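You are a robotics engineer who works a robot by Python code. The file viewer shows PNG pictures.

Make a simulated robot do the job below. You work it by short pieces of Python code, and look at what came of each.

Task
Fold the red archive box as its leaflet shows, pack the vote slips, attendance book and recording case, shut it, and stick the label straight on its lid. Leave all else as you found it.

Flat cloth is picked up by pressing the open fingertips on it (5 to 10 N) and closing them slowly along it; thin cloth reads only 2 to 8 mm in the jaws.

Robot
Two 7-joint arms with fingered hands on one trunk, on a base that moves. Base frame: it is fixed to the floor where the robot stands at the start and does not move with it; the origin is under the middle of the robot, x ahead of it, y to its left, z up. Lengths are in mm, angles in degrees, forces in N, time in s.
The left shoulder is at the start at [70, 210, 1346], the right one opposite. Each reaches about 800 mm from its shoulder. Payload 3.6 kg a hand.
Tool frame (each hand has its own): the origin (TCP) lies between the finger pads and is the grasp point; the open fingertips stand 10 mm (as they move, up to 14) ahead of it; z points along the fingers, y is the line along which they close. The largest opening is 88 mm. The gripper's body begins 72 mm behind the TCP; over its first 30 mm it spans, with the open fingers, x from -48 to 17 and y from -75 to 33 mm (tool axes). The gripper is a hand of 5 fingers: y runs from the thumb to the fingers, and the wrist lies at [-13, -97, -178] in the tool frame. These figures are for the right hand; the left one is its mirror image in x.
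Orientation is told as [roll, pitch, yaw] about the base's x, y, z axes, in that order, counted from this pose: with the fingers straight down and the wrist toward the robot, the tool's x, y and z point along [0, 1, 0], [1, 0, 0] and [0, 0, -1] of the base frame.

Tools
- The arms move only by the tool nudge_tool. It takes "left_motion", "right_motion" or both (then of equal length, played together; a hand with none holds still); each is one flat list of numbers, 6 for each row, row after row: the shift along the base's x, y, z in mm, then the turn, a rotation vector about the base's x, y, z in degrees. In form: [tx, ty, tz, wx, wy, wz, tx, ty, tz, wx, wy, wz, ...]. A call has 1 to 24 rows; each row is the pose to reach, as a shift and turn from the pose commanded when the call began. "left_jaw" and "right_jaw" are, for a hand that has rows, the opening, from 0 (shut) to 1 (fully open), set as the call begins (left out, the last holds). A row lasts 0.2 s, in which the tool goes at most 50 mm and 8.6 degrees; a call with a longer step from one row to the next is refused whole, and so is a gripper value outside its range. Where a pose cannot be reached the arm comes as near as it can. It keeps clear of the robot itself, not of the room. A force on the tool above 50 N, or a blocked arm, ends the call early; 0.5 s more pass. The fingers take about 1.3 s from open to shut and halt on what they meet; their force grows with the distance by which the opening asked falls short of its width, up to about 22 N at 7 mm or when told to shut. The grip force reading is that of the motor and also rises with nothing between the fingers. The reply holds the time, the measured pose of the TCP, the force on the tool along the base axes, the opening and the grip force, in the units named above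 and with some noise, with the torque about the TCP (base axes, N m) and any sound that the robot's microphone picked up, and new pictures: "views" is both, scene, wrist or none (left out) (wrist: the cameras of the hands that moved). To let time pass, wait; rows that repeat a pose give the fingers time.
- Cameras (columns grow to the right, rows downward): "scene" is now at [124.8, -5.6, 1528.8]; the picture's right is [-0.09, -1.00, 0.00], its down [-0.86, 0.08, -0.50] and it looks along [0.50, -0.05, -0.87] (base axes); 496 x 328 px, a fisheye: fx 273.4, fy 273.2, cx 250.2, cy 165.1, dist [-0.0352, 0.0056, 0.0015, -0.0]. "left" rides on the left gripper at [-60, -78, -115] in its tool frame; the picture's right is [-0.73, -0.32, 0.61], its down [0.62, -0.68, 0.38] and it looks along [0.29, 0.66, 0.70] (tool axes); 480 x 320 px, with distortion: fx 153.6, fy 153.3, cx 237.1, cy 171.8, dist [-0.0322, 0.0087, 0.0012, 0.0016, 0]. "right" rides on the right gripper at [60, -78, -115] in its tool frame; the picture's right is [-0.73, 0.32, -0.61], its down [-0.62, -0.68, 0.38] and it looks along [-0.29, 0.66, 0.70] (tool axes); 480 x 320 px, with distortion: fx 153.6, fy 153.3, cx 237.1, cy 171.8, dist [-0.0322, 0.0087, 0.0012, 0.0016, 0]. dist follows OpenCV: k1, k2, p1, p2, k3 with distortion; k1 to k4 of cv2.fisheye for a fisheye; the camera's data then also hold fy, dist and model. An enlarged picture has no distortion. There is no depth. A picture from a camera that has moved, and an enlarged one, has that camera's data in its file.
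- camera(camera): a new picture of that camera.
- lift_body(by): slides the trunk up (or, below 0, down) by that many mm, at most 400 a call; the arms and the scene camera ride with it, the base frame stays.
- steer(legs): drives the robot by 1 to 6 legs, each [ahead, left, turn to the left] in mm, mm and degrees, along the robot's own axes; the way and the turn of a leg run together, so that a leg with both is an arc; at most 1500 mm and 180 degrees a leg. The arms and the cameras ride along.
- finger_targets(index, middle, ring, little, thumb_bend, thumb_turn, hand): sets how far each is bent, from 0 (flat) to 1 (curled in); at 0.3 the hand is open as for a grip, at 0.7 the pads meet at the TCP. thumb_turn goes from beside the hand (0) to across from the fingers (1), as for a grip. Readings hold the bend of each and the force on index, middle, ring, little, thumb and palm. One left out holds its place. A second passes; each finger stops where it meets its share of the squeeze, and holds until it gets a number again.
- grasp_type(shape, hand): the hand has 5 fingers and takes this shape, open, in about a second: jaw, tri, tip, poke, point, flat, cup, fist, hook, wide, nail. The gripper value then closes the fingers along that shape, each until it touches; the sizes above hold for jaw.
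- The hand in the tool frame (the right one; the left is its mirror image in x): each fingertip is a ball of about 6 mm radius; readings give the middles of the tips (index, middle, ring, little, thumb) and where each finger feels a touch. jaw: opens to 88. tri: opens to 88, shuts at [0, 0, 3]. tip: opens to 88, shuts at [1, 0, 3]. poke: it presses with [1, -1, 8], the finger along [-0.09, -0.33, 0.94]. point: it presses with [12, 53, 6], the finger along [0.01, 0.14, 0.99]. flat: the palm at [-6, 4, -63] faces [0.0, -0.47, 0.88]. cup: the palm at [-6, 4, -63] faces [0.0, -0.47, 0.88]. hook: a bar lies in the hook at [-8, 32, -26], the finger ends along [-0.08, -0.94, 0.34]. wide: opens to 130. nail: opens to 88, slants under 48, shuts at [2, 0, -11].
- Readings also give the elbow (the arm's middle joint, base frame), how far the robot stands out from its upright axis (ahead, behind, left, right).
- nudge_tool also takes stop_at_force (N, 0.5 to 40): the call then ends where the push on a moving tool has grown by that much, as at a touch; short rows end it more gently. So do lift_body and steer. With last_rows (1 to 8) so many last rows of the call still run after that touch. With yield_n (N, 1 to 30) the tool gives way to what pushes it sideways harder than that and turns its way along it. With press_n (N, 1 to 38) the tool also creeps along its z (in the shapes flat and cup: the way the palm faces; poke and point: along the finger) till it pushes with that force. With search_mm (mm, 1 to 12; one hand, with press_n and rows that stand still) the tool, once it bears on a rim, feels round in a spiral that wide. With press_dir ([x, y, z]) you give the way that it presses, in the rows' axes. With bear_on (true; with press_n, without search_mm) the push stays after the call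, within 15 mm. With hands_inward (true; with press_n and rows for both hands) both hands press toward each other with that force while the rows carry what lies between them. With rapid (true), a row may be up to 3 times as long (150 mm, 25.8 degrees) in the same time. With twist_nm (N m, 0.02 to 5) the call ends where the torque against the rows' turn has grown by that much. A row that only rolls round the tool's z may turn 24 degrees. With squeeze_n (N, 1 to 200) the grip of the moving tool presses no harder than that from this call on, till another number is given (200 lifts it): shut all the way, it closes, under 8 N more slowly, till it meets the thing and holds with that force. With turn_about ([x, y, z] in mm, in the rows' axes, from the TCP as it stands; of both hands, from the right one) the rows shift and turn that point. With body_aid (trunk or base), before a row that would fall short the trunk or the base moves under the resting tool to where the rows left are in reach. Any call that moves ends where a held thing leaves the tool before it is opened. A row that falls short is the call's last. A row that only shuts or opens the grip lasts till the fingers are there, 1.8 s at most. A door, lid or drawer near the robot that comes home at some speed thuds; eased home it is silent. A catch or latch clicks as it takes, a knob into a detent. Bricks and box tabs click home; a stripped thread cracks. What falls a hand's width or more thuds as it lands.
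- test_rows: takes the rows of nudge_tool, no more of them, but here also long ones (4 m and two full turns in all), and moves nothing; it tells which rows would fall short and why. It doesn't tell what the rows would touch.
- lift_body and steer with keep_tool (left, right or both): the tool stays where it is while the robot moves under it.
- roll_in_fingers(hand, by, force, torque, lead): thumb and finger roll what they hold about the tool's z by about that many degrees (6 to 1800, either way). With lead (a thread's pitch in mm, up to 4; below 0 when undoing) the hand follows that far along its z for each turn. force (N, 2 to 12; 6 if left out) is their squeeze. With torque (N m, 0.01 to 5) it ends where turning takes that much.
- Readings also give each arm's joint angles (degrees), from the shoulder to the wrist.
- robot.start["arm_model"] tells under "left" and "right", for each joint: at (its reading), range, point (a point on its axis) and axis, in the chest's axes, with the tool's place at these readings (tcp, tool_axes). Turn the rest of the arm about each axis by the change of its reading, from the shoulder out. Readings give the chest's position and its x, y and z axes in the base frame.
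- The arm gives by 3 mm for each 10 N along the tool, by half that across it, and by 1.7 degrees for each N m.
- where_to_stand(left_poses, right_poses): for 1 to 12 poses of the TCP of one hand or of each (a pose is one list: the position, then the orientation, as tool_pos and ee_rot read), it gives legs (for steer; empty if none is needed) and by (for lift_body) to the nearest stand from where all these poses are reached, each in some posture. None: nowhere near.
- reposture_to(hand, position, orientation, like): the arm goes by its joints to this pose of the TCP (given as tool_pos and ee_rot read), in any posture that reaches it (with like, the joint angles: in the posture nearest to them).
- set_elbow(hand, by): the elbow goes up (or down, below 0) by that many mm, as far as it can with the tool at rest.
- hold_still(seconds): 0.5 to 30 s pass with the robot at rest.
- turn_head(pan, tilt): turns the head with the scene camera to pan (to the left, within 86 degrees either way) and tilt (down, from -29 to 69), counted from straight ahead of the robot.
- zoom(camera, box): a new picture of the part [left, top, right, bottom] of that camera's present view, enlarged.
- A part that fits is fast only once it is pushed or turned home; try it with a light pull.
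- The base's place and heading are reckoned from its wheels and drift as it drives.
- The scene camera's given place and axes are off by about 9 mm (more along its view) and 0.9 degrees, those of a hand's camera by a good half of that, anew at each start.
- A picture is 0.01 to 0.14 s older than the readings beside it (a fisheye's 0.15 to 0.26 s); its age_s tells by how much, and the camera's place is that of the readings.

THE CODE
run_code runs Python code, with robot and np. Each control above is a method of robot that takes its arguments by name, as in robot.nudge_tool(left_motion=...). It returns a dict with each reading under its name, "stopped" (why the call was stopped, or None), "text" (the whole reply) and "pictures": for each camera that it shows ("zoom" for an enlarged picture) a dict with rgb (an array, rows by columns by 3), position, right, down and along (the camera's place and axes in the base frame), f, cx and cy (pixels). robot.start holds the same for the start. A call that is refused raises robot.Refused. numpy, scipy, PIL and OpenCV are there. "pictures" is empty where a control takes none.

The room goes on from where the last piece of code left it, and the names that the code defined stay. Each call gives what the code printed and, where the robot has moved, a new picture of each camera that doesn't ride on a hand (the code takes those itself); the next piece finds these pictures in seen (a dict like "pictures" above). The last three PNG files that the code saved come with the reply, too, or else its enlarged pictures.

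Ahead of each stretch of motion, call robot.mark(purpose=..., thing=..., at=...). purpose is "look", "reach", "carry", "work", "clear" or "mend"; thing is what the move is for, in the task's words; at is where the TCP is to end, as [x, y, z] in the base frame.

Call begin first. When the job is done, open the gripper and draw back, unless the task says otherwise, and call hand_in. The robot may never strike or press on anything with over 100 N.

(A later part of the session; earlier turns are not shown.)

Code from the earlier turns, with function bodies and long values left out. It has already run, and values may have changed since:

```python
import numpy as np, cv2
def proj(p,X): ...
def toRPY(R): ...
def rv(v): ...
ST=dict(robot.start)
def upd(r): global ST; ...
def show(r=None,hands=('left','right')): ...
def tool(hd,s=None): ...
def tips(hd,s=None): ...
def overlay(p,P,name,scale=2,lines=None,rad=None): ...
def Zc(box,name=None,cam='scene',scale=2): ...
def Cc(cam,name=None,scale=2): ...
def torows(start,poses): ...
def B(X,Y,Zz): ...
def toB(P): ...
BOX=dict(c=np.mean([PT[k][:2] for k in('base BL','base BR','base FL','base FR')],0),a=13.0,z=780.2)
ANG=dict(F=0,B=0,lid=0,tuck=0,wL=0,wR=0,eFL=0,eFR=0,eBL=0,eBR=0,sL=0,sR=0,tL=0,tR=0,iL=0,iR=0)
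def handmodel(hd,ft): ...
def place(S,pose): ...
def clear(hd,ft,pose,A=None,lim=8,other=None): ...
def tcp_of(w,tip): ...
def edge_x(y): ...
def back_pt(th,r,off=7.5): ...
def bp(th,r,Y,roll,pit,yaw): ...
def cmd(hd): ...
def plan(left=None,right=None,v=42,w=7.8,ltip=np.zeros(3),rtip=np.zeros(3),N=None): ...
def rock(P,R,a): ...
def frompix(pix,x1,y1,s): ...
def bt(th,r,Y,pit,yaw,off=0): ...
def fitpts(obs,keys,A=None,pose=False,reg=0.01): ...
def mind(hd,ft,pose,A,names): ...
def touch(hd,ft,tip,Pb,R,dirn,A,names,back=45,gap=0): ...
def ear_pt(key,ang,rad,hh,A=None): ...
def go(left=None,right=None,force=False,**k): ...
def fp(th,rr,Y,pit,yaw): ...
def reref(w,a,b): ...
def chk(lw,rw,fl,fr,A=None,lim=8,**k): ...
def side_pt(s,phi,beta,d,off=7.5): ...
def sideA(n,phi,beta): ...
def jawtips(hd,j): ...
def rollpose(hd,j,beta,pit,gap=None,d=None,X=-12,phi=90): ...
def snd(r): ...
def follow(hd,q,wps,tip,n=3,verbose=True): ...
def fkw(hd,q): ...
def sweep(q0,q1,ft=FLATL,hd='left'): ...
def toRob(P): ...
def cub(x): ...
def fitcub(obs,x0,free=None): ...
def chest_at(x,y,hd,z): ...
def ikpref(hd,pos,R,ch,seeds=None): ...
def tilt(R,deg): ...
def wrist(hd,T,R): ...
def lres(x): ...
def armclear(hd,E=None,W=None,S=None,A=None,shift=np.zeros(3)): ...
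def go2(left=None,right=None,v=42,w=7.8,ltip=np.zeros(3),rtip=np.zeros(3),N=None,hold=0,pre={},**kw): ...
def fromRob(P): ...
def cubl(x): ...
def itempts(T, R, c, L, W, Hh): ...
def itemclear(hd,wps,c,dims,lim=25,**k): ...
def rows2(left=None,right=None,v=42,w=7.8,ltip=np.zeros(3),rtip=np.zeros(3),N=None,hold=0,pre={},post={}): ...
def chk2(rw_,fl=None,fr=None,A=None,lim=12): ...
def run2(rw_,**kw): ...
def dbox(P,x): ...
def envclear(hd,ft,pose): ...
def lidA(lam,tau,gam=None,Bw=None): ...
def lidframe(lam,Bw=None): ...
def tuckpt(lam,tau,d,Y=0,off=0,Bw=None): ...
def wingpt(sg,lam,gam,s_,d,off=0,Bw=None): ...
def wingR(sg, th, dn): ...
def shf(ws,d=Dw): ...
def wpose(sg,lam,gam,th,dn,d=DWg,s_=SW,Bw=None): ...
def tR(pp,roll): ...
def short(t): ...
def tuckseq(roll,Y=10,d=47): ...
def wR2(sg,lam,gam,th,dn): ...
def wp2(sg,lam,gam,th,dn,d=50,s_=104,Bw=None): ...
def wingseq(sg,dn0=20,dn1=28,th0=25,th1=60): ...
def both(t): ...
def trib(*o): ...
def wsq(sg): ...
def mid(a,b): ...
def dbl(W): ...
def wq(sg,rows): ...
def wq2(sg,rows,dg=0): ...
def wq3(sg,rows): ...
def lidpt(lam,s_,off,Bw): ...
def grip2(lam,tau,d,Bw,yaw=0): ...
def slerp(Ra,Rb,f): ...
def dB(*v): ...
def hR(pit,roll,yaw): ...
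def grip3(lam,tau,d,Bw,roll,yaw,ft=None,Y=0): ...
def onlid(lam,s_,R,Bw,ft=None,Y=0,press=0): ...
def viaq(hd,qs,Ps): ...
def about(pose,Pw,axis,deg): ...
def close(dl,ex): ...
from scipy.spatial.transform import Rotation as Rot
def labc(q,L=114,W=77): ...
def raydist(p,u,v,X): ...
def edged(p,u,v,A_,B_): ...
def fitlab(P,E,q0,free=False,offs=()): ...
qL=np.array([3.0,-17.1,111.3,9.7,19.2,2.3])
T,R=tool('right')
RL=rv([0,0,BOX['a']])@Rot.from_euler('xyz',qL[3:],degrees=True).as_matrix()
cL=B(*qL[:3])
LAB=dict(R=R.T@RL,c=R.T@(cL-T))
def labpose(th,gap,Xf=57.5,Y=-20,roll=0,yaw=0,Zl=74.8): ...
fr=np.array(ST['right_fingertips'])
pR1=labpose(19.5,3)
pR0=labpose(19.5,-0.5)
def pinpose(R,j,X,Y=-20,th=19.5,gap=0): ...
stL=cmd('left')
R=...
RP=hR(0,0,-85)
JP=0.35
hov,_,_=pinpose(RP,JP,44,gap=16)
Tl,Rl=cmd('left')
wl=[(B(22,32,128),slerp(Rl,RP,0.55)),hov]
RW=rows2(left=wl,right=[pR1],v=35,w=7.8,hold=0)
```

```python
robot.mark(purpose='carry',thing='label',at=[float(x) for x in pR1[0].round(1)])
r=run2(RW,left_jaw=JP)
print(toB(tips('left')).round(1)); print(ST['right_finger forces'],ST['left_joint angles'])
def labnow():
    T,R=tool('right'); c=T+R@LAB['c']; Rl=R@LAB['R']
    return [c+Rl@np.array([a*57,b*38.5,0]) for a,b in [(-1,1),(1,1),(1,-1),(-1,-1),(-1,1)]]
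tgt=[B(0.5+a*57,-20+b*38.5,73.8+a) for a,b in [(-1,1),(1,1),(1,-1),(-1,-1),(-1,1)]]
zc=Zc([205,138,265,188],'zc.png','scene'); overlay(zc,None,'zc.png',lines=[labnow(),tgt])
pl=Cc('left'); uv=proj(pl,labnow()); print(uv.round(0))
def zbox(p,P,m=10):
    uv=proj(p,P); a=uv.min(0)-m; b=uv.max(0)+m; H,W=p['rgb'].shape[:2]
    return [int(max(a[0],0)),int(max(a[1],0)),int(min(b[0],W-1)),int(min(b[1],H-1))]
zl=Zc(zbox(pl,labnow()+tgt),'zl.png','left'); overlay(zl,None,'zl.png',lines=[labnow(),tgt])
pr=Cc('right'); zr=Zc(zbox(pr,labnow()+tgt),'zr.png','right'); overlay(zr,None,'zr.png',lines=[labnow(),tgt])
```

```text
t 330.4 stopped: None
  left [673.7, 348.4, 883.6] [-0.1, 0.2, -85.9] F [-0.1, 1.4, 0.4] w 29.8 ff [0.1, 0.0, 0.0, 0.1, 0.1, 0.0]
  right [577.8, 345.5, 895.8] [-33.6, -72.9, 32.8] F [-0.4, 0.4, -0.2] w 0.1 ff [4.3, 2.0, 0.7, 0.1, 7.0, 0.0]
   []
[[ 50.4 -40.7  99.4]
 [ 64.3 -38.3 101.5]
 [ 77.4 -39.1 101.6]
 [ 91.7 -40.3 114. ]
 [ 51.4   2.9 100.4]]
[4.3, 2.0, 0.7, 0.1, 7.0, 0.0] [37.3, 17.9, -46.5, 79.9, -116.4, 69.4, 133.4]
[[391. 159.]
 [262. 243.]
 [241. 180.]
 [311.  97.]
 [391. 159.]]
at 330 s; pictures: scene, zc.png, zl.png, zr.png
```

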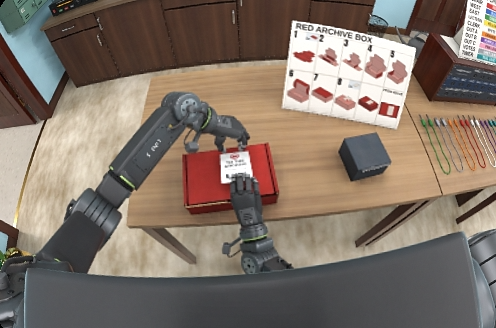

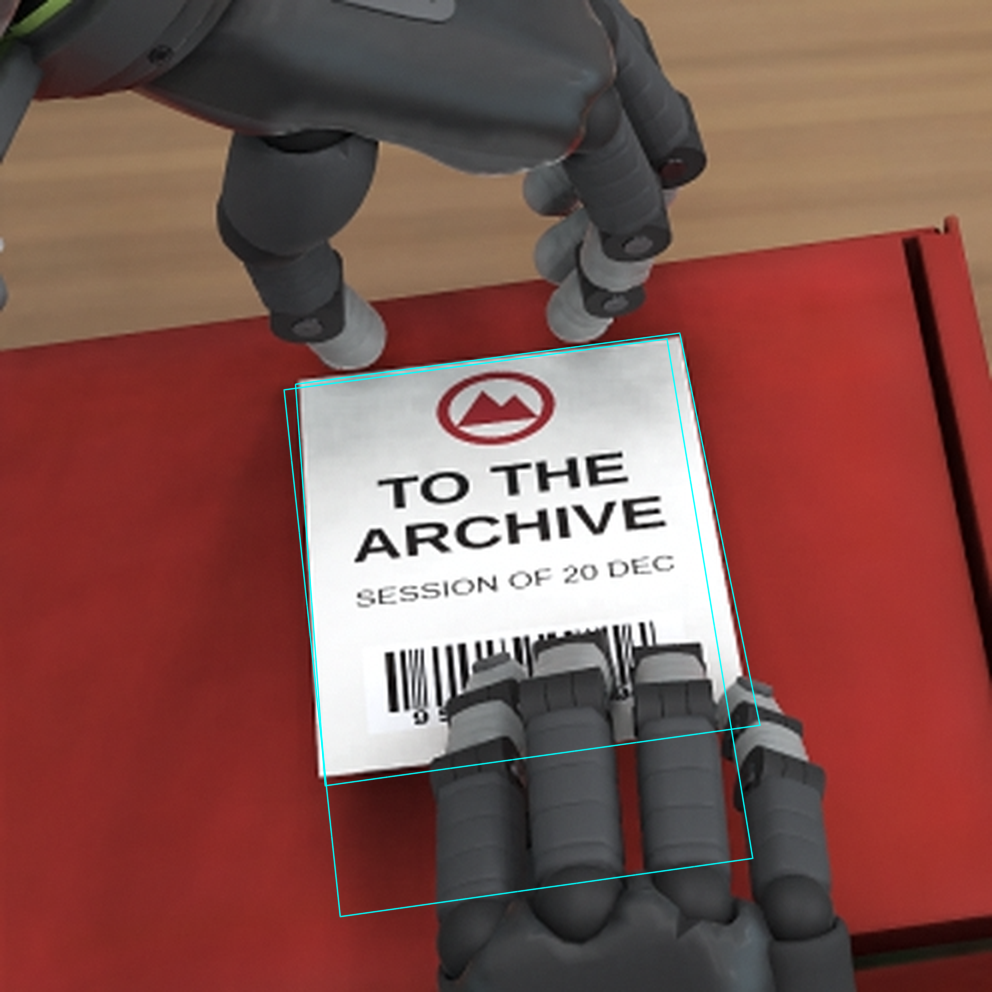

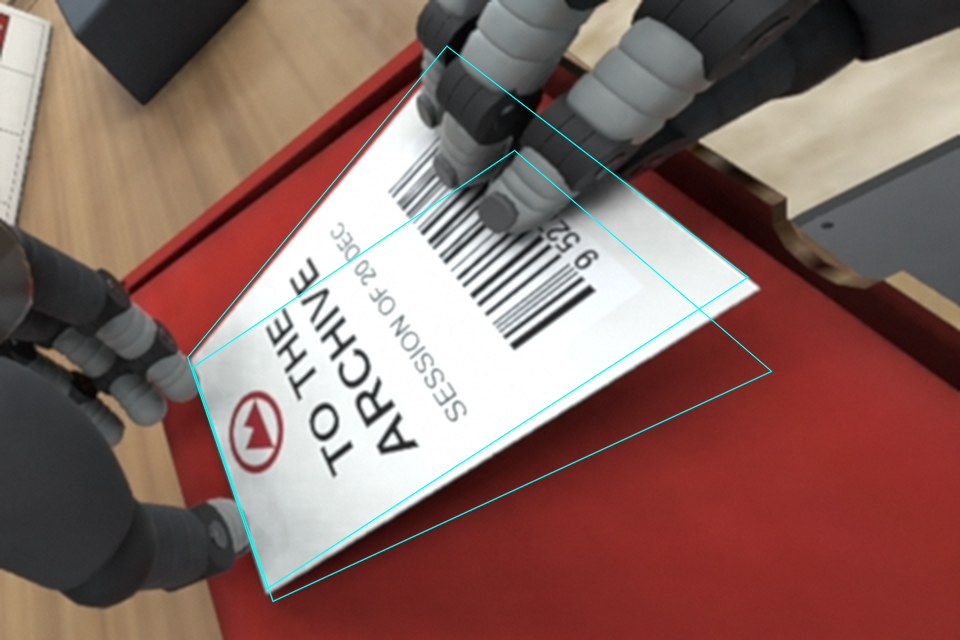

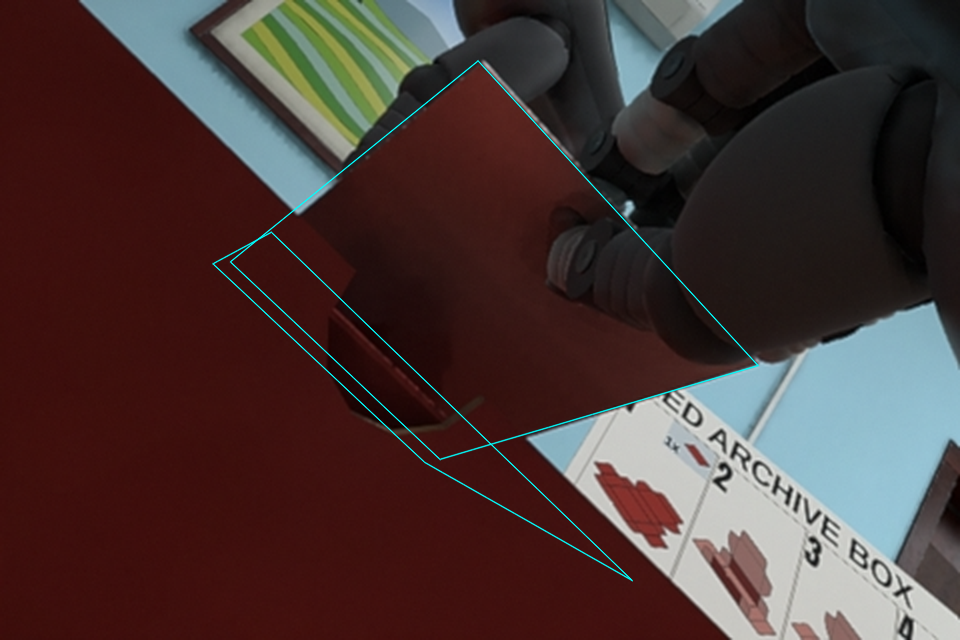

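```python
pl=Cc('left'); zl2=Zc(zbox(pl,labnow()+tgt),'zl2.png','left')
P=[('FL',zc,319,776),('BL',zc,298,381),('BR',zc,678,337),('FL',zl,760,288),('BL',zl,267,595),('FL',zr,481,64)]
E=[('BR','FR',zc,745,676),('BR','FR',zl,416,92),('BR','FR',zl,230,322),('BL','BR',zl,205,402),('FL','FR',zl,622,178),('BR','FR',zr,528,436),('BR','FR',zr,750,364),('FL','BL',zr,300,212)]
for cams in ([zc],[zl],[zc,zl],[zc,zr],[zc,zl,zr]):
    q,e=fitlab([x for x in P if any(x[1] is c for c in cams)],[x for x in E if any(x[2] is c for c in cams)],[0,-20,95,0,19,0]); c=labc(q)
    print(len(cams),q.round(1),e.round(1),toB(c['BL']).round(1),toB(c['BR']).round(1))
print(toB(labnow()).round(1))
print([ (j['range']) for j in robot.start['arm_model']['left']['joints']] if 'joints' in robot.start['arm_model']['left'] else robot.start['arm_model']['left'])
```

```text
1 [  5.7 -22.1  93.    0.6  20.3  -0.6] 0.3 [59.7 15.8 73.6] [ 58.7 -61.2  72.9]
1 [  2.9 -20.   97.6   1.8  21.   -0.4] 0.7 [56.9 18.1 78.3] [ 55.5 -58.9  76.1]
2 [  3.1 -21.5  96.4   1.5  20.3  -0.3] 1.4 [57.1 16.7 77.5] [ 56.  -60.3  75.7]
2 [  3.8 -22.6  96.6   0.6  20.7  -0.4] 1.1 [57.5 15.5 76.8] [ 56.8 -61.5  76.1]
3 [  3.2 -22.   96.2   1.4  20.4  -0.2] 1.8 [57.1 16.3 77.2] [ 56.2 -60.7  75.5]
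[[-50.7  16.  116.3]
 [ 56.6  16.   77.8]
 [ 56.5 -61.   77.8]
 [-50.8 -61.  116.4]
 [-50.7  16.  116.3]]
{'at': [-12.34, 37.13, -6.7, 120.46, 19.5, -64.79, 25.26], 'range': [[-66.0, 170.0], [-23.0, 147.0], [-147.0, 147.0], [2.0, 144.0], [-164.0, 164.0], [-81.0, 81.0], [-172.0, 172.0]], 'point': [[68.2, 141.3, 0.3], [68.2, 209.2, 0.4], [52.6, 264.9, -71.3], [44.0, 391.9, -246.6], [138.7, 369.7, -256.0], [318.8, 293.2, -225.6], [352.0, 293.3, -269.4]], 'axis': [[0.0, -1.0, -0.0008], [0.9772, 0.0002, -0.2124], [0.1693, -0.6043, 0.7786], [-0.2413, -0.7914, -0.5617], [-0.9095, 0.3862, -0.1535], [-0.3404, -0.9042, -0.2581], [-0.6032, -0.0006, 0.7976]], 'slides': [False, False, False, False, False, False, False], 'tcp': [416.0, 280.8, -403.2], 'tool_axes': [[0.0, 1.0, 0.0007], [1.0, 0.0, 0.0017], [0.0017, 0.0007, -1.0]]}
at 330 s; pictures: zl2.png
```

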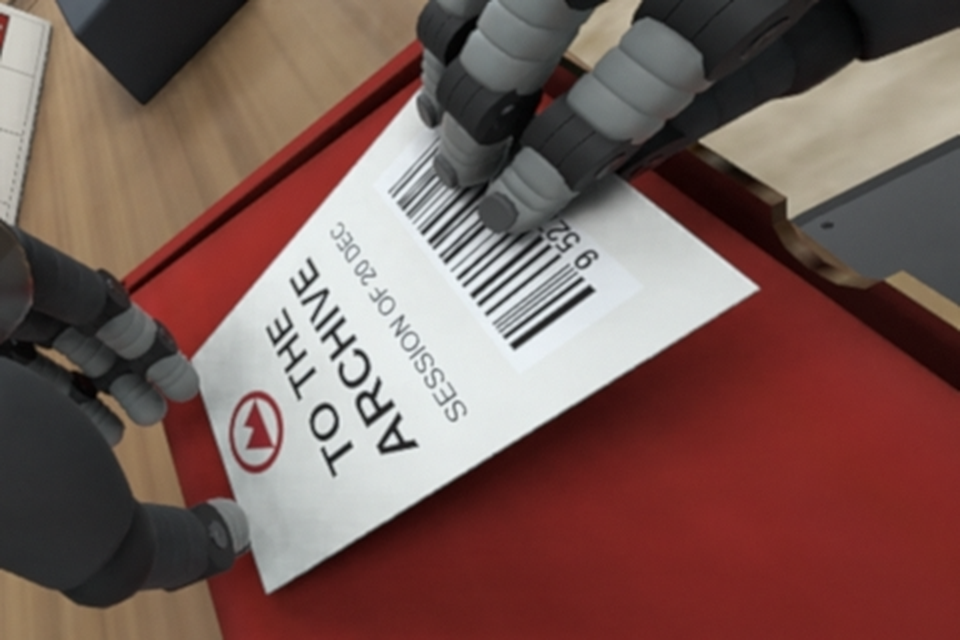

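```python
Tr,Rr=cmd('right'); Tl,Rl=cmd('left')
pr_=about((Tr,Rr),Tr,Rr@LAB['R'][:,0],-1.0); pr_=(pr_[0]+dB(0.7,2.2,-2.6),pr_[1])
pl_=(Tl+dB(-7.5,-0.8,-10.2),Rl)
robot.mark(purpose='carry',thing='label',at=[float(x) for x in pr_[0].round(1)])
RW=rows2(left=[pl_],right=[pr_],N=3)
r=run2(RW)
print(toB(tips('left')).round(1))
robot.mark(purpose='work',thing='label',at=[float(x) for x in (pl_[0]+dB(0,0,-3)).round(1)])
r=upd(robot.nudge_tool(left_motion=[0]*6*4,press_n=3.5,press_dir=[0,0,-1],bear_on=True)); show(r); print(snd(r))
print(toB(tips('left')).round(1)); print([l for l in r['text'].split('\n') if 'press' in l or 'mean' in l or 'touch' in l])
zc=Zc([205,138,265,188],'zc.png','scene'); overlay(zc,None,'zc.png',lines=[tgt])
pl=Cc('left'); zl=Zc(zbox(pl,labnow()+tgt),'zl.png','left'); overlay(zl,None,'zl.png',lines=[tgt])
```

```text
t 331.5 stopped: None
  left [665.7, 346.2, 874.7] [-0.1, 0.2, -85.9] F [0.3, -0.4, -0.2] w 29.8 ff [0.0, 0.0, 0.0, 0.0, 0.1, 0.1]
  right [576.3, 348.7, 893.4] [-37.1, -72.5, 36.4] F [1.2, 0.2, 0.5] w 0.1 ff [4.2, 1.7, 0.8, 0.0, 6.8, 0.1]
   []
[[ 42.4 -43.   90.5]
 [ 56.4 -40.6  92.6]
 [ 69.5 -41.4  92.7]
 [ 83.7 -42.6 105.1]
 [ 43.4   0.6  91.5]]
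t 332.9 stopped: None
  left [666.4, 346.4, 870.2] [-0.1, 0.1, -85.9] F [1.5, -0.1, 4.3] w 30.5 ff [1.9, 0.1, 0.0, 0.1, 2.3, 0.0]
  right [576.1, 348.6, 893.3] [-37.0, -72.5, 36.3] F [-0.5, -0.1, -1.0] w 0.1 ff [4.6, 1.5, 0.7, 0.1, 7.4, 0.0]
[]
[[ 42.2 -41.9  87.1]
 [ 57.1 -40.4  88.1]
 [ 70.2 -41.2  88.2]
 [ 84.4 -42.4 100.7]
 [ 44.1   0.8  86.9]]
['left_mean force: [0.69, 0.16, 2.64]', 'left_still pressing with: 3.5', 'left_touch: [[-7.2, 22.9, 10.1], -, -, -, [-3.1, -26.0, 9.9]]', 'right_mean force: [-0.23, -0.15, -0.57]', 'right_touch: [[5.2, 0.0, 2.1], [-7.4, -2.4, 3.5], [-21.6, -5.6, -1.0], -, [-0.3, -2.5, 2.4]]']
at 333 s; pictures: scene, zc.png, zl.png
```

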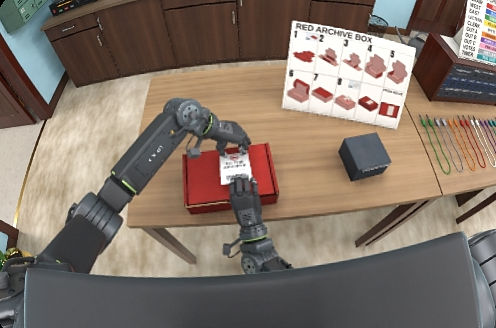

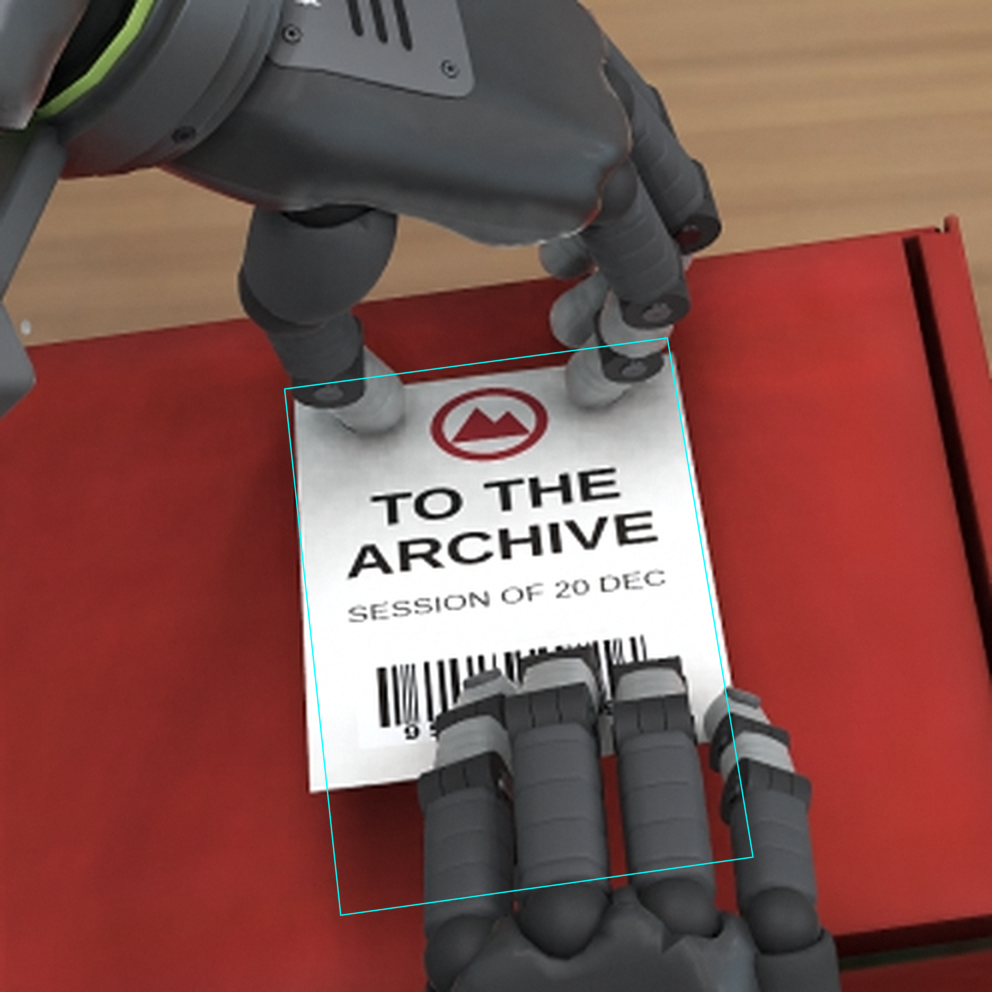

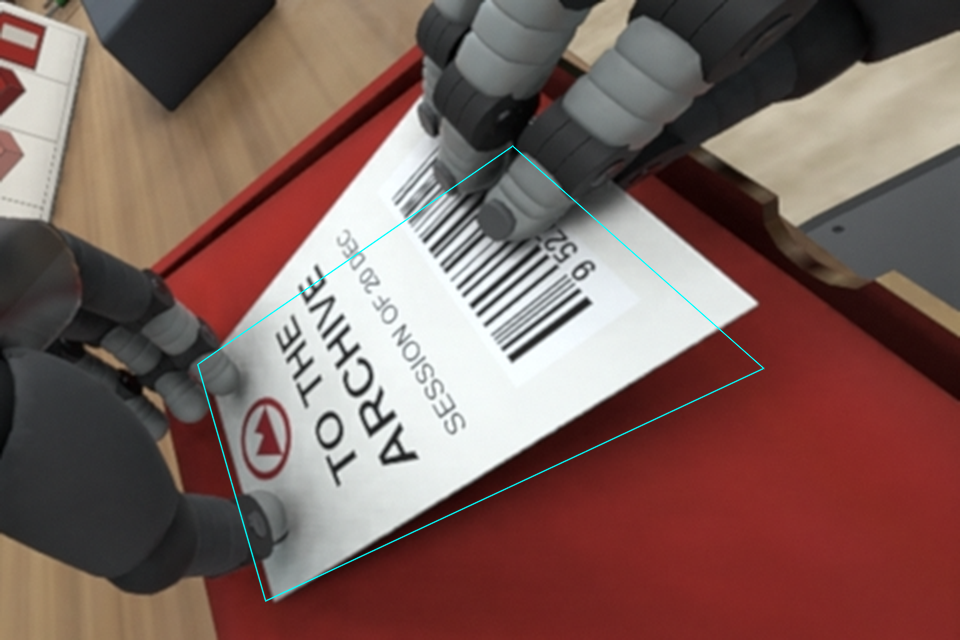

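```python
Tr,Rr=cmd('right'); JR=0.25; ftO=jawtips('right',JR); th_=ftO[4]
print(toB(tips('right'))[4].round(1))
def thp(X,Y,Z,R): return (B(X,Y,Z)-R@th_,R)
Ya=rv([0,0,BOX['a']])[:,1]
R1=rv(Ya*16)@Rr; R2=rv(Ya*22)@Rr; R3=hR(-50,0,8)
wps=[thp(-48,-20,92.5,R1),thp(-60,-20,90,R2),thp(-80,-21,92,R2),thp(-135,-60,118,R3)]
RW=rows2(right=wps,v=16,w=6.5,rtip=th_)
n=len(RW['right'][1]); print(n)
for p in RW['right'][1]: print(toB(p[0]+p[1]@th_).round(1), np.round(toRPY(p[1]),0))
chk2(RW,fr=ftO,A=ANG,lim=12)
```

```text
[-43.4 -20.1 107. ]
11
[-43.8 -20.9 101. ] [-31. -70.  31.]
[-41.8 -18.1 106.8] [-24. -64.  24.]
[-41.5 -16.8 108.6] [-19. -59.  20.]
[-51.3 -16.8 105.4] [-15. -53.  17.]
[-66.4 -17.4 106.6] [-15. -53.  17.]
[-81.3 -19.4 109.3] [-14. -52.  16.]
[-94.8 -25.2 113.5] [-13. -51.  15.]
[-106.3  -33.6  118.7] [-12. -51.  14.]
[-116.   -43.6  124.7] [-11. -50.  13.]
[-122.5  -52.4  129.9] [-10. -50.  12.]
[-125.8  -57.6  132.9] [ -9. -49.  12.]
0 L B:ring=8 lid:idx=7 lid:mid=8 lid:ring=7 lid:thb=6 other:thbS-idx=57 | R F:thbS=11
1 L B:ring=8 lid:idx=7 lid:mid=8 lid:ring=7 lid:thb=6 other:thbS-idx=51 | R 
2 L B:ring=8 lid:idx=7 lid:mid=8 lid:ring=7 lid:thb=6 other:thbS-midS=46 | R 
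3 L B:ring=8 lid:idx=7 lid:mid=8 lid:ring=7 lid:thb=6 other:thbS-midS=51 | R 
4 L B:ring=8 lid:idx=7 lid:mid=8 lid:ring=7 lid:thb=6 other:cam-idxS=61 | R 
5 L B:ring=8 lid:idx=7 lid:mid=8 lid:ring=7 lid:thb=6 other:cam-idxS=69 | R 
6 L B:ring=8 lid:idx=7 lid:mid=8 lid:ring=7 lid:thb=6 other:cam-idxS=79 | R 
7 L B:ring=8 lid:idx=7 lid:mid=8 lid:ring=7 lid:thb=6 other:cam-idxS=90 | R 
8 L B:ring=8 lid:idx=7 lid:mid=8 lid:ring=7 lid:thb=6 other:cam-idxS=101 | R 
9 L B:ring=8 lid:idx=7 lid:mid=8 lid:ring=7 lid:thb=6 other:cam-idxS=109 | R 
10 L B:ring=8 lid:idx=7 lid:mid=8 lid:ring=7 lid:thb=6 other:cam-idxS=114 | R 
every row is in reach
at 333 s; pictures: scene
```

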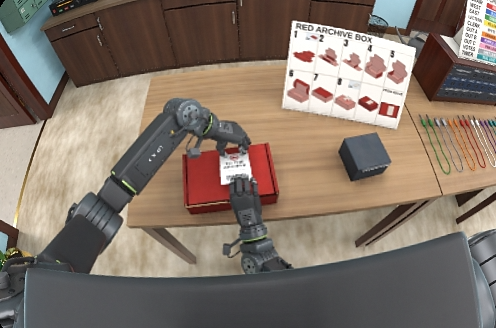

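```python
wps=[(B(-48,-20.5,92.5),R1),(B(-60,-20.5,90),R2),(B(-80,-21,92),R2),(B(-135,-60,118),R3)]
RW=rows2(right=wps,v=15,w=6.0,rtip=th_)
n=len(RW['right'][1]); print(n)
for p in RW['right'][1]: print(toB(p[0]+p[1]@th_).round(1), np.round(toRPY(p[1]),0), toB(p[0]+p[1]@ftO[0]).round(1), clear('right',ftO,p,ANG,lim=12))
print(robot.test_rows(right_motion=torows(*RW['right']))['text'].split('\n')[0])
```

```text
12
[-46.2 -22.3  95.5] [-32. -70.  31.] [-36.  -11.5 126.5] F:thb=11 F:thbS=6 lid:thb=9 lid:thbS=9 tuck:thb=10 tuck:thbS=10
[-46.7 -21.2  94.5] [-25. -65.  25.] [-33.5 -10.5 124.3] F:thb=11 F:thbS=8 lid:thb=10 lid:thbS=10 tuck:thb=11 tuck:thbS=11
[-47.6 -20.6  93. ] [-20. -60.  20.] [-31.6  -9.8 121.4] F:thb=11 F:thbS=9 lid:thb=11 lid:thbS=11 tuck:thb=11 tuck:thbS=11
[-53.5 -20.4  90.7] [-16. -55.  18.] [-34.9  -9.7 117.4] F:thb=7 F:thbS=7 lid:thb=11 lid:thbS=11 tuck:thb=11 tuck:thbS=11
[-67.8 -20.7  90.5] [-15. -53.  17.] [-48.1  -9.9 116.5] F:thb=7 F:thbS=8 lid:thb=12
[-81.6 -21.1  92.3] [-15. -53.  16.] [-61.9 -10.3 118.2] F:thb=9
[-95.  -24.   95.4] [-14. -52.  15.] [-74.9 -13.5 121.1] 
[-106.9  -30.    99.7] [-13. -51.  14.] [-86.4 -19.8 125.2] 
[-117.2  -38.   104.8] [-11. -51.  13.] [-96.3 -28.1 130.1] 
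[-125.9  -47.3  110.4] [-11. -50.  12.] [-104.7  -37.6  135.6] 
[-132.   -55.3  115.2] [-10. -50.  12.] [-110.5  -45.8  140.2] 
[-135.  -60.  118.] [ -9. -49.  12.] [-113.4  -50.6  143. ] 
every row is in reach
at 333 s; pictures: scene
```

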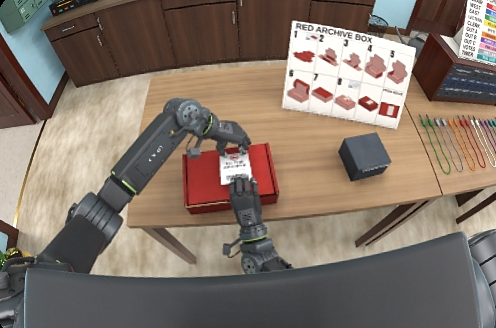

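```python
robot.mark(purpose='clear',thing='label',at=[float(x) for x in RW['right'][1][-1][0].round(1)])
r=run2(RW,right_jaw=JR); show(r,('left',))
print(toB(tips('left')).round(1)); print([l for l in r['text'].split('\n') if 'press' in l or 'mean' in l or 'touch' in l])
zc=Zc([205,138,265,188],'zc.png','scene'); overlay(zc,None,'zc.png',lines=[tgt])
pl=Cc('left'); zl=Zc(zbox(pl,tgt,25),'zl.png','left'); overlay(zl,None,'zl.png',lines=[tgt])
pr=Cc('right','r.png')
```

```text
t 335.8 stopped: None
  right [494.5, 309.1, 914.3] [-9.3, -49.5, 11.6] F [0.7, 0.8, 0.0] w 22.0 ff [0.0, 0.0, 0.0, 0.1, 0.0, 0.0]
   []
t 335.8 stopped: None
  left [665.6, 347.2, 865.2] [-0.1, 0.1, -85.9] F [-0.7, 0.9, 3.4] w 31.1 ff [0.0, 1.2, 0.0, 0.1, 1.9, 0.0]
[[ 41.4 -41.2  82.1]
 [ 56.7 -40.2  82.3]
 [ 69.4 -40.4  83.2]
 [ 83.6 -41.6  95.7]
 [ 43.3   1.6  81.9]]
['left_still pressing with: 3.5', 'left_touch: [-, [6.9, 20.5, 11.0], -, -, [-2.8, -24.7, 10.1]]']
at 336 s; pictures: scene, zc.png, zl.png, r.png
```

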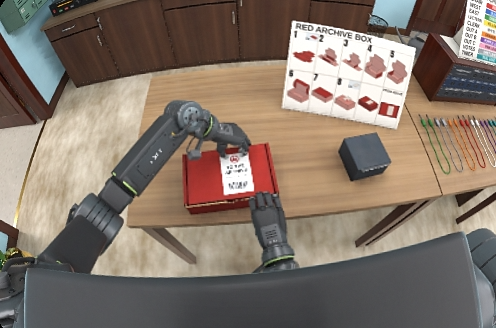

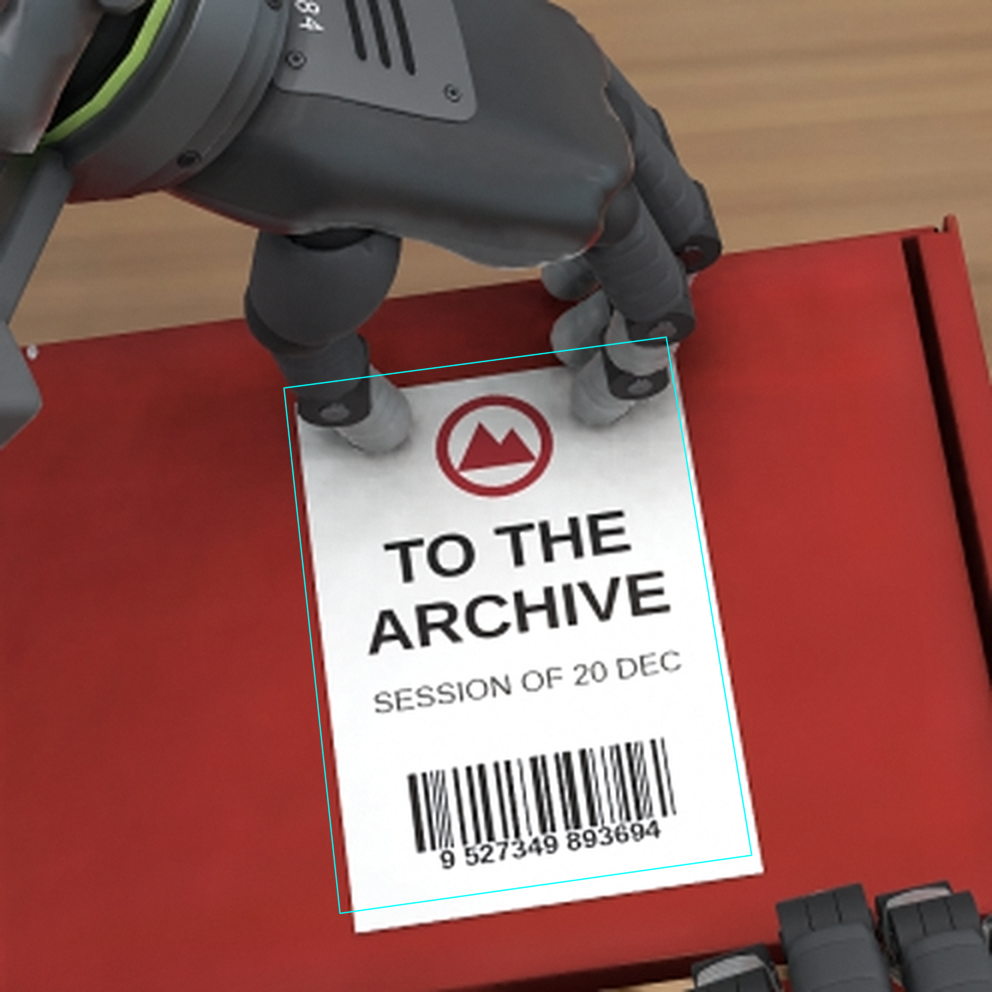

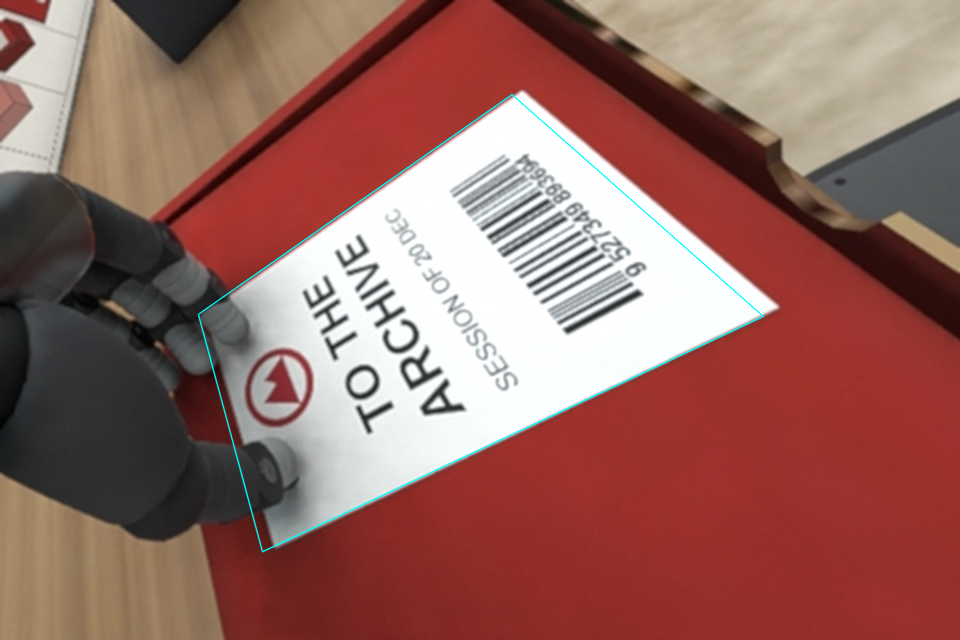

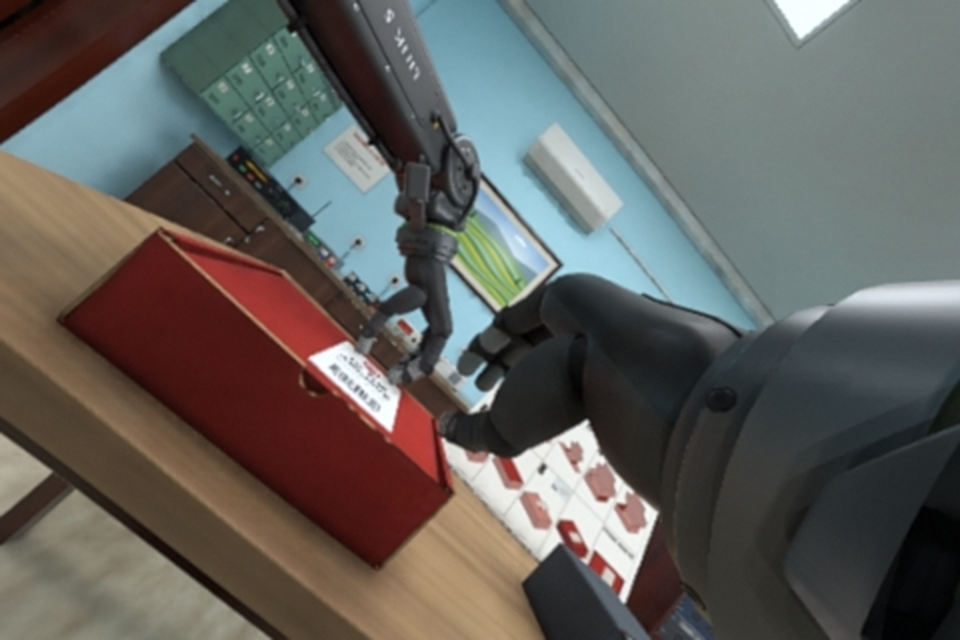

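```python
def pressit(n=10,rows=5):
    T,_=tool('left'); robot.mark(purpose='work',thing='label',at=[float(x) for x in (T+[0,0,-2]).round(1)])
    r=upd(robot.nudge_tool(left_motion=[0]*6*rows,press_n=n,press_dir=[0,0,-1])); show(r,('left',)); print('  ',snd(r), toB(tips('left'))[[0,1,2,4]].round(1).tolist()); return r
def hop(dx,dy=0):
    T,R=tool('left'); Tc,Rc=cmd('left'); z=toB(T)[2]
    a=toB(T); end=B(a[0]+dx,a[1]+dy,85.3+0.017*(a[0]+dx-45))
    wp=[B(a[0],a[1],z+5),B(a[0]+dx*0.45,a[1]+dy*.45,z+11),B(a[0]+dx*0.92,a[1]+dy,z+7),end]
    robot.mark(purpose='work',thing='label',at=[float(x) for x in end.round(1)])
    rows=torows((Tc,Rc),[(w,RP) for w in wp])
    t=robot.test_rows(left_motion=rows)['text']; assert 'every row is in reach' in t,t
    r=upd(robot.nudge_tool(left_motion=rows)); show(r,('left',)); return r
print(toB(tool('left')[0]))
r=pressit(10)
zc=Zc([205,138,265,188],'zc.png','scene'); overlay(zc,None,'zc.png',lines=[tgt])
```

```text
[ 45.1 -20.   85. ]
t 337.1 stopped: None
  left [666.0, 346.7, 864.8] [0.1, -0.1, -85.8] F [1.5, 0.2, 10.8] w 31.8 ff [0.3, 4.0, 0.1, 0.0, 5.4, 0.1]
   [] [[41.9, -41.7, 81.7], [56.4, -40.4, 81.6], [69.8, -40.8, 83.0], [43.2, 1.0, 82.6]]
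at 337 s; pictures: scene, zc.png
```

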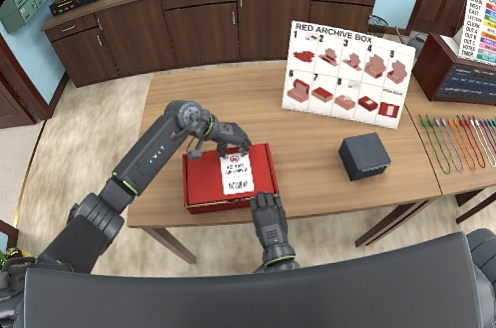

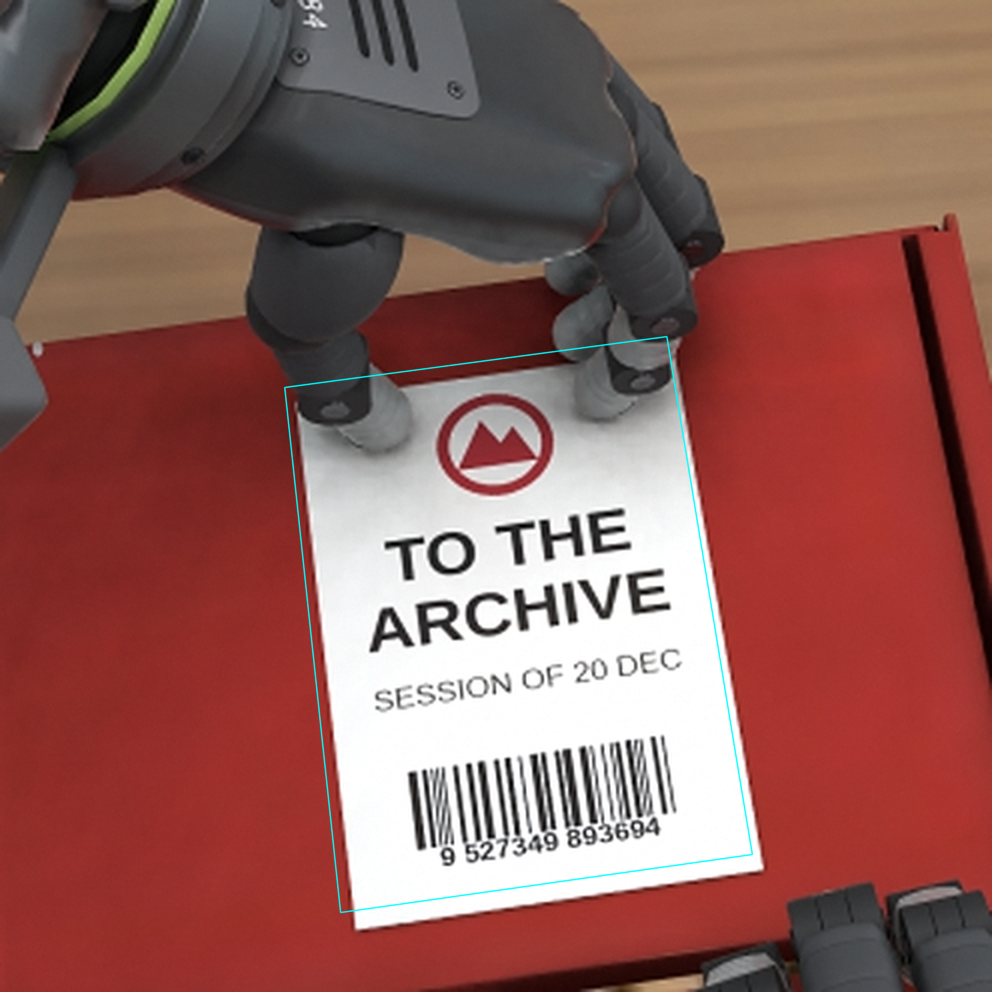

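```python
print(clear('left',jawtips('left',JP),(B(-44,-20,84),RP),ANG,lim=0,other=place(handmodel('right',ST['right_fingertips']),tool('right'))))
hop(-43,-1); pressit(11)
hop(-45,0); pressit(11)
zc=Zc([205,138,265,188],'zc.png','scene'); overlay(zc,None,'zc.png',lines=[tgt])
pl=Cc('left','l.png'); pr=Cc('right'); zr=Zc([20,100,250,300],'zr.png','right')
```

```text
other:palm-idx=53
t 338.5 stopped: None
  left [621.9, 343.9, 863.7] [-0.1, 0.0, -85.9] F [0.6, -0.3, 1.3] w 32.5 ff [0.1, 1.3, 0.0, 0.1, 0.2, 0.1]
t 340.1 stopped: None
  left [621.9, 343.5, 863.5] [0.2, -0.2, -85.8] F [1.9, 0.7, 13.1] w 32.5 ff [0.1, 8.4, 0.1, 0.0, 4.3, 0.1]
   [] [[-2.2, -45.5, 80.5], [12.4, -44.2, 80.3], [25.8, -44.6, 81.8], [0.1, -1.4, 81.1]]
t 341.4 stopped: None
  left [578.1, 341.3, 862.0] [0.0, 0.6, -85.8] F [-0.1, -1.5, 1.9] w 32.0 ff [0.0, 2.0, 0.0, 0.0, 0.1, 0.0]
t 342.7 stopped: None
  left [578.2, 340.8, 861.8] [0.0, 0.0, -85.6] F [1.0, -1.0, 10.3] w 30.8 ff [5.3, 5.2, 0.1, 0.0, 0.4, 0.0]
   [] [[-45.2, -49.5, 78.2], [-31.4, -47.7, 78.3], [-17.8, -47.8, 79.9], [-44.4, -6.6, 79.8]]
at 343 s; pictures: scene, zc.png, l.png, zr.png
```

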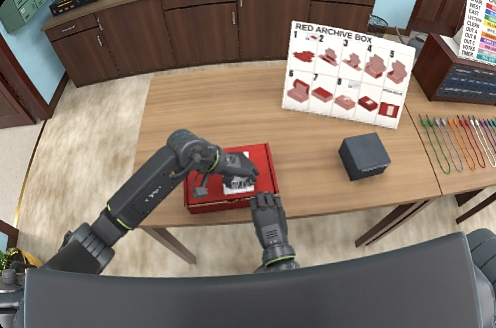

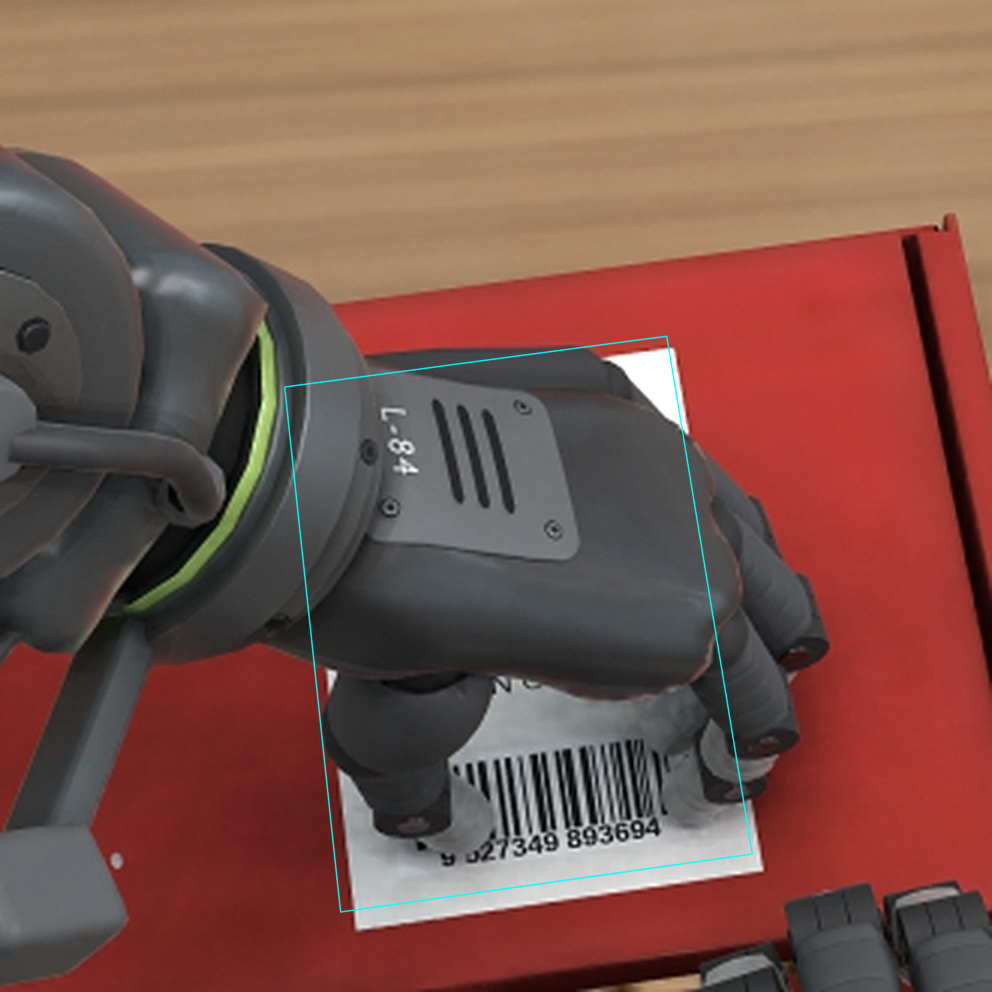

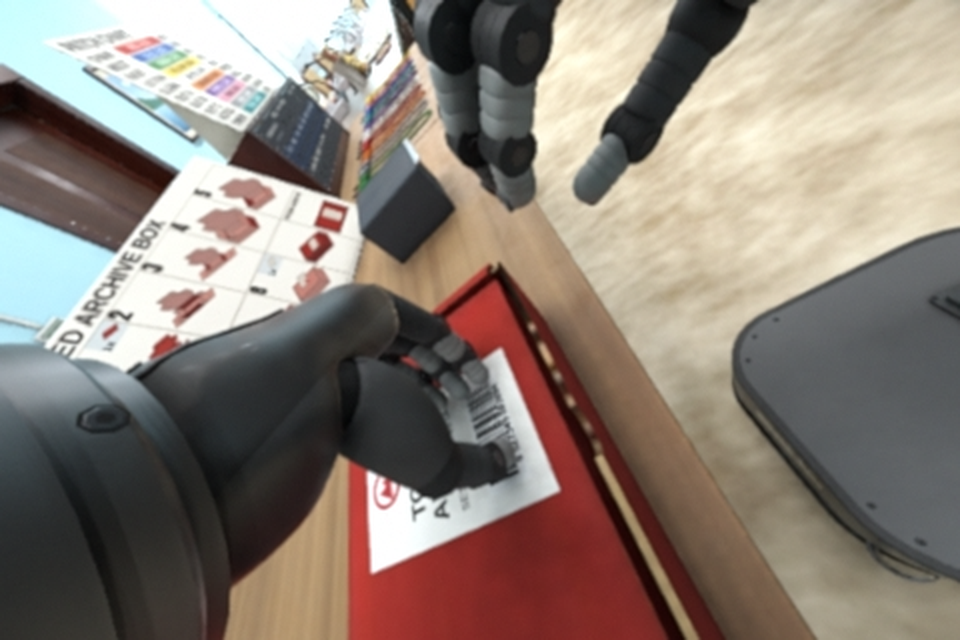

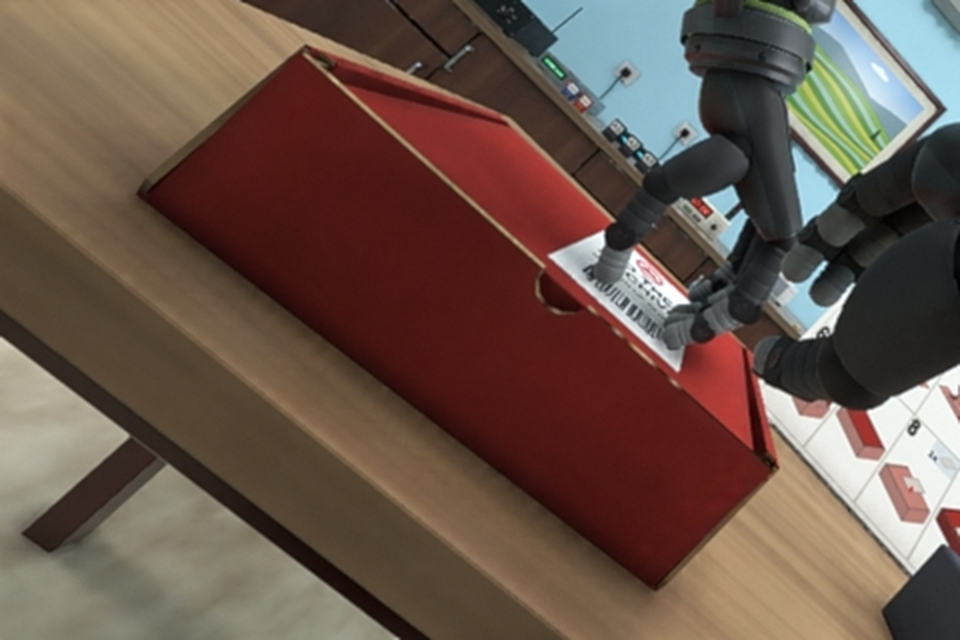

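```python
zl=Zc([215,120,315,220],'zl.png','left'); 
pr=Cc('right'); print(proj(pr,[B(-80,115,70),B(-80,-115,70)]))
zr=Zc([55,100,115,165],'zr.png','right')
zs=Zc([245,175,295,210],'zs.png','scene')
```

```text
[[ 80.5 119.3]
 [223.4 248.1]]
at 343 s; pictures: zl.png, zr.png, zs.png
```

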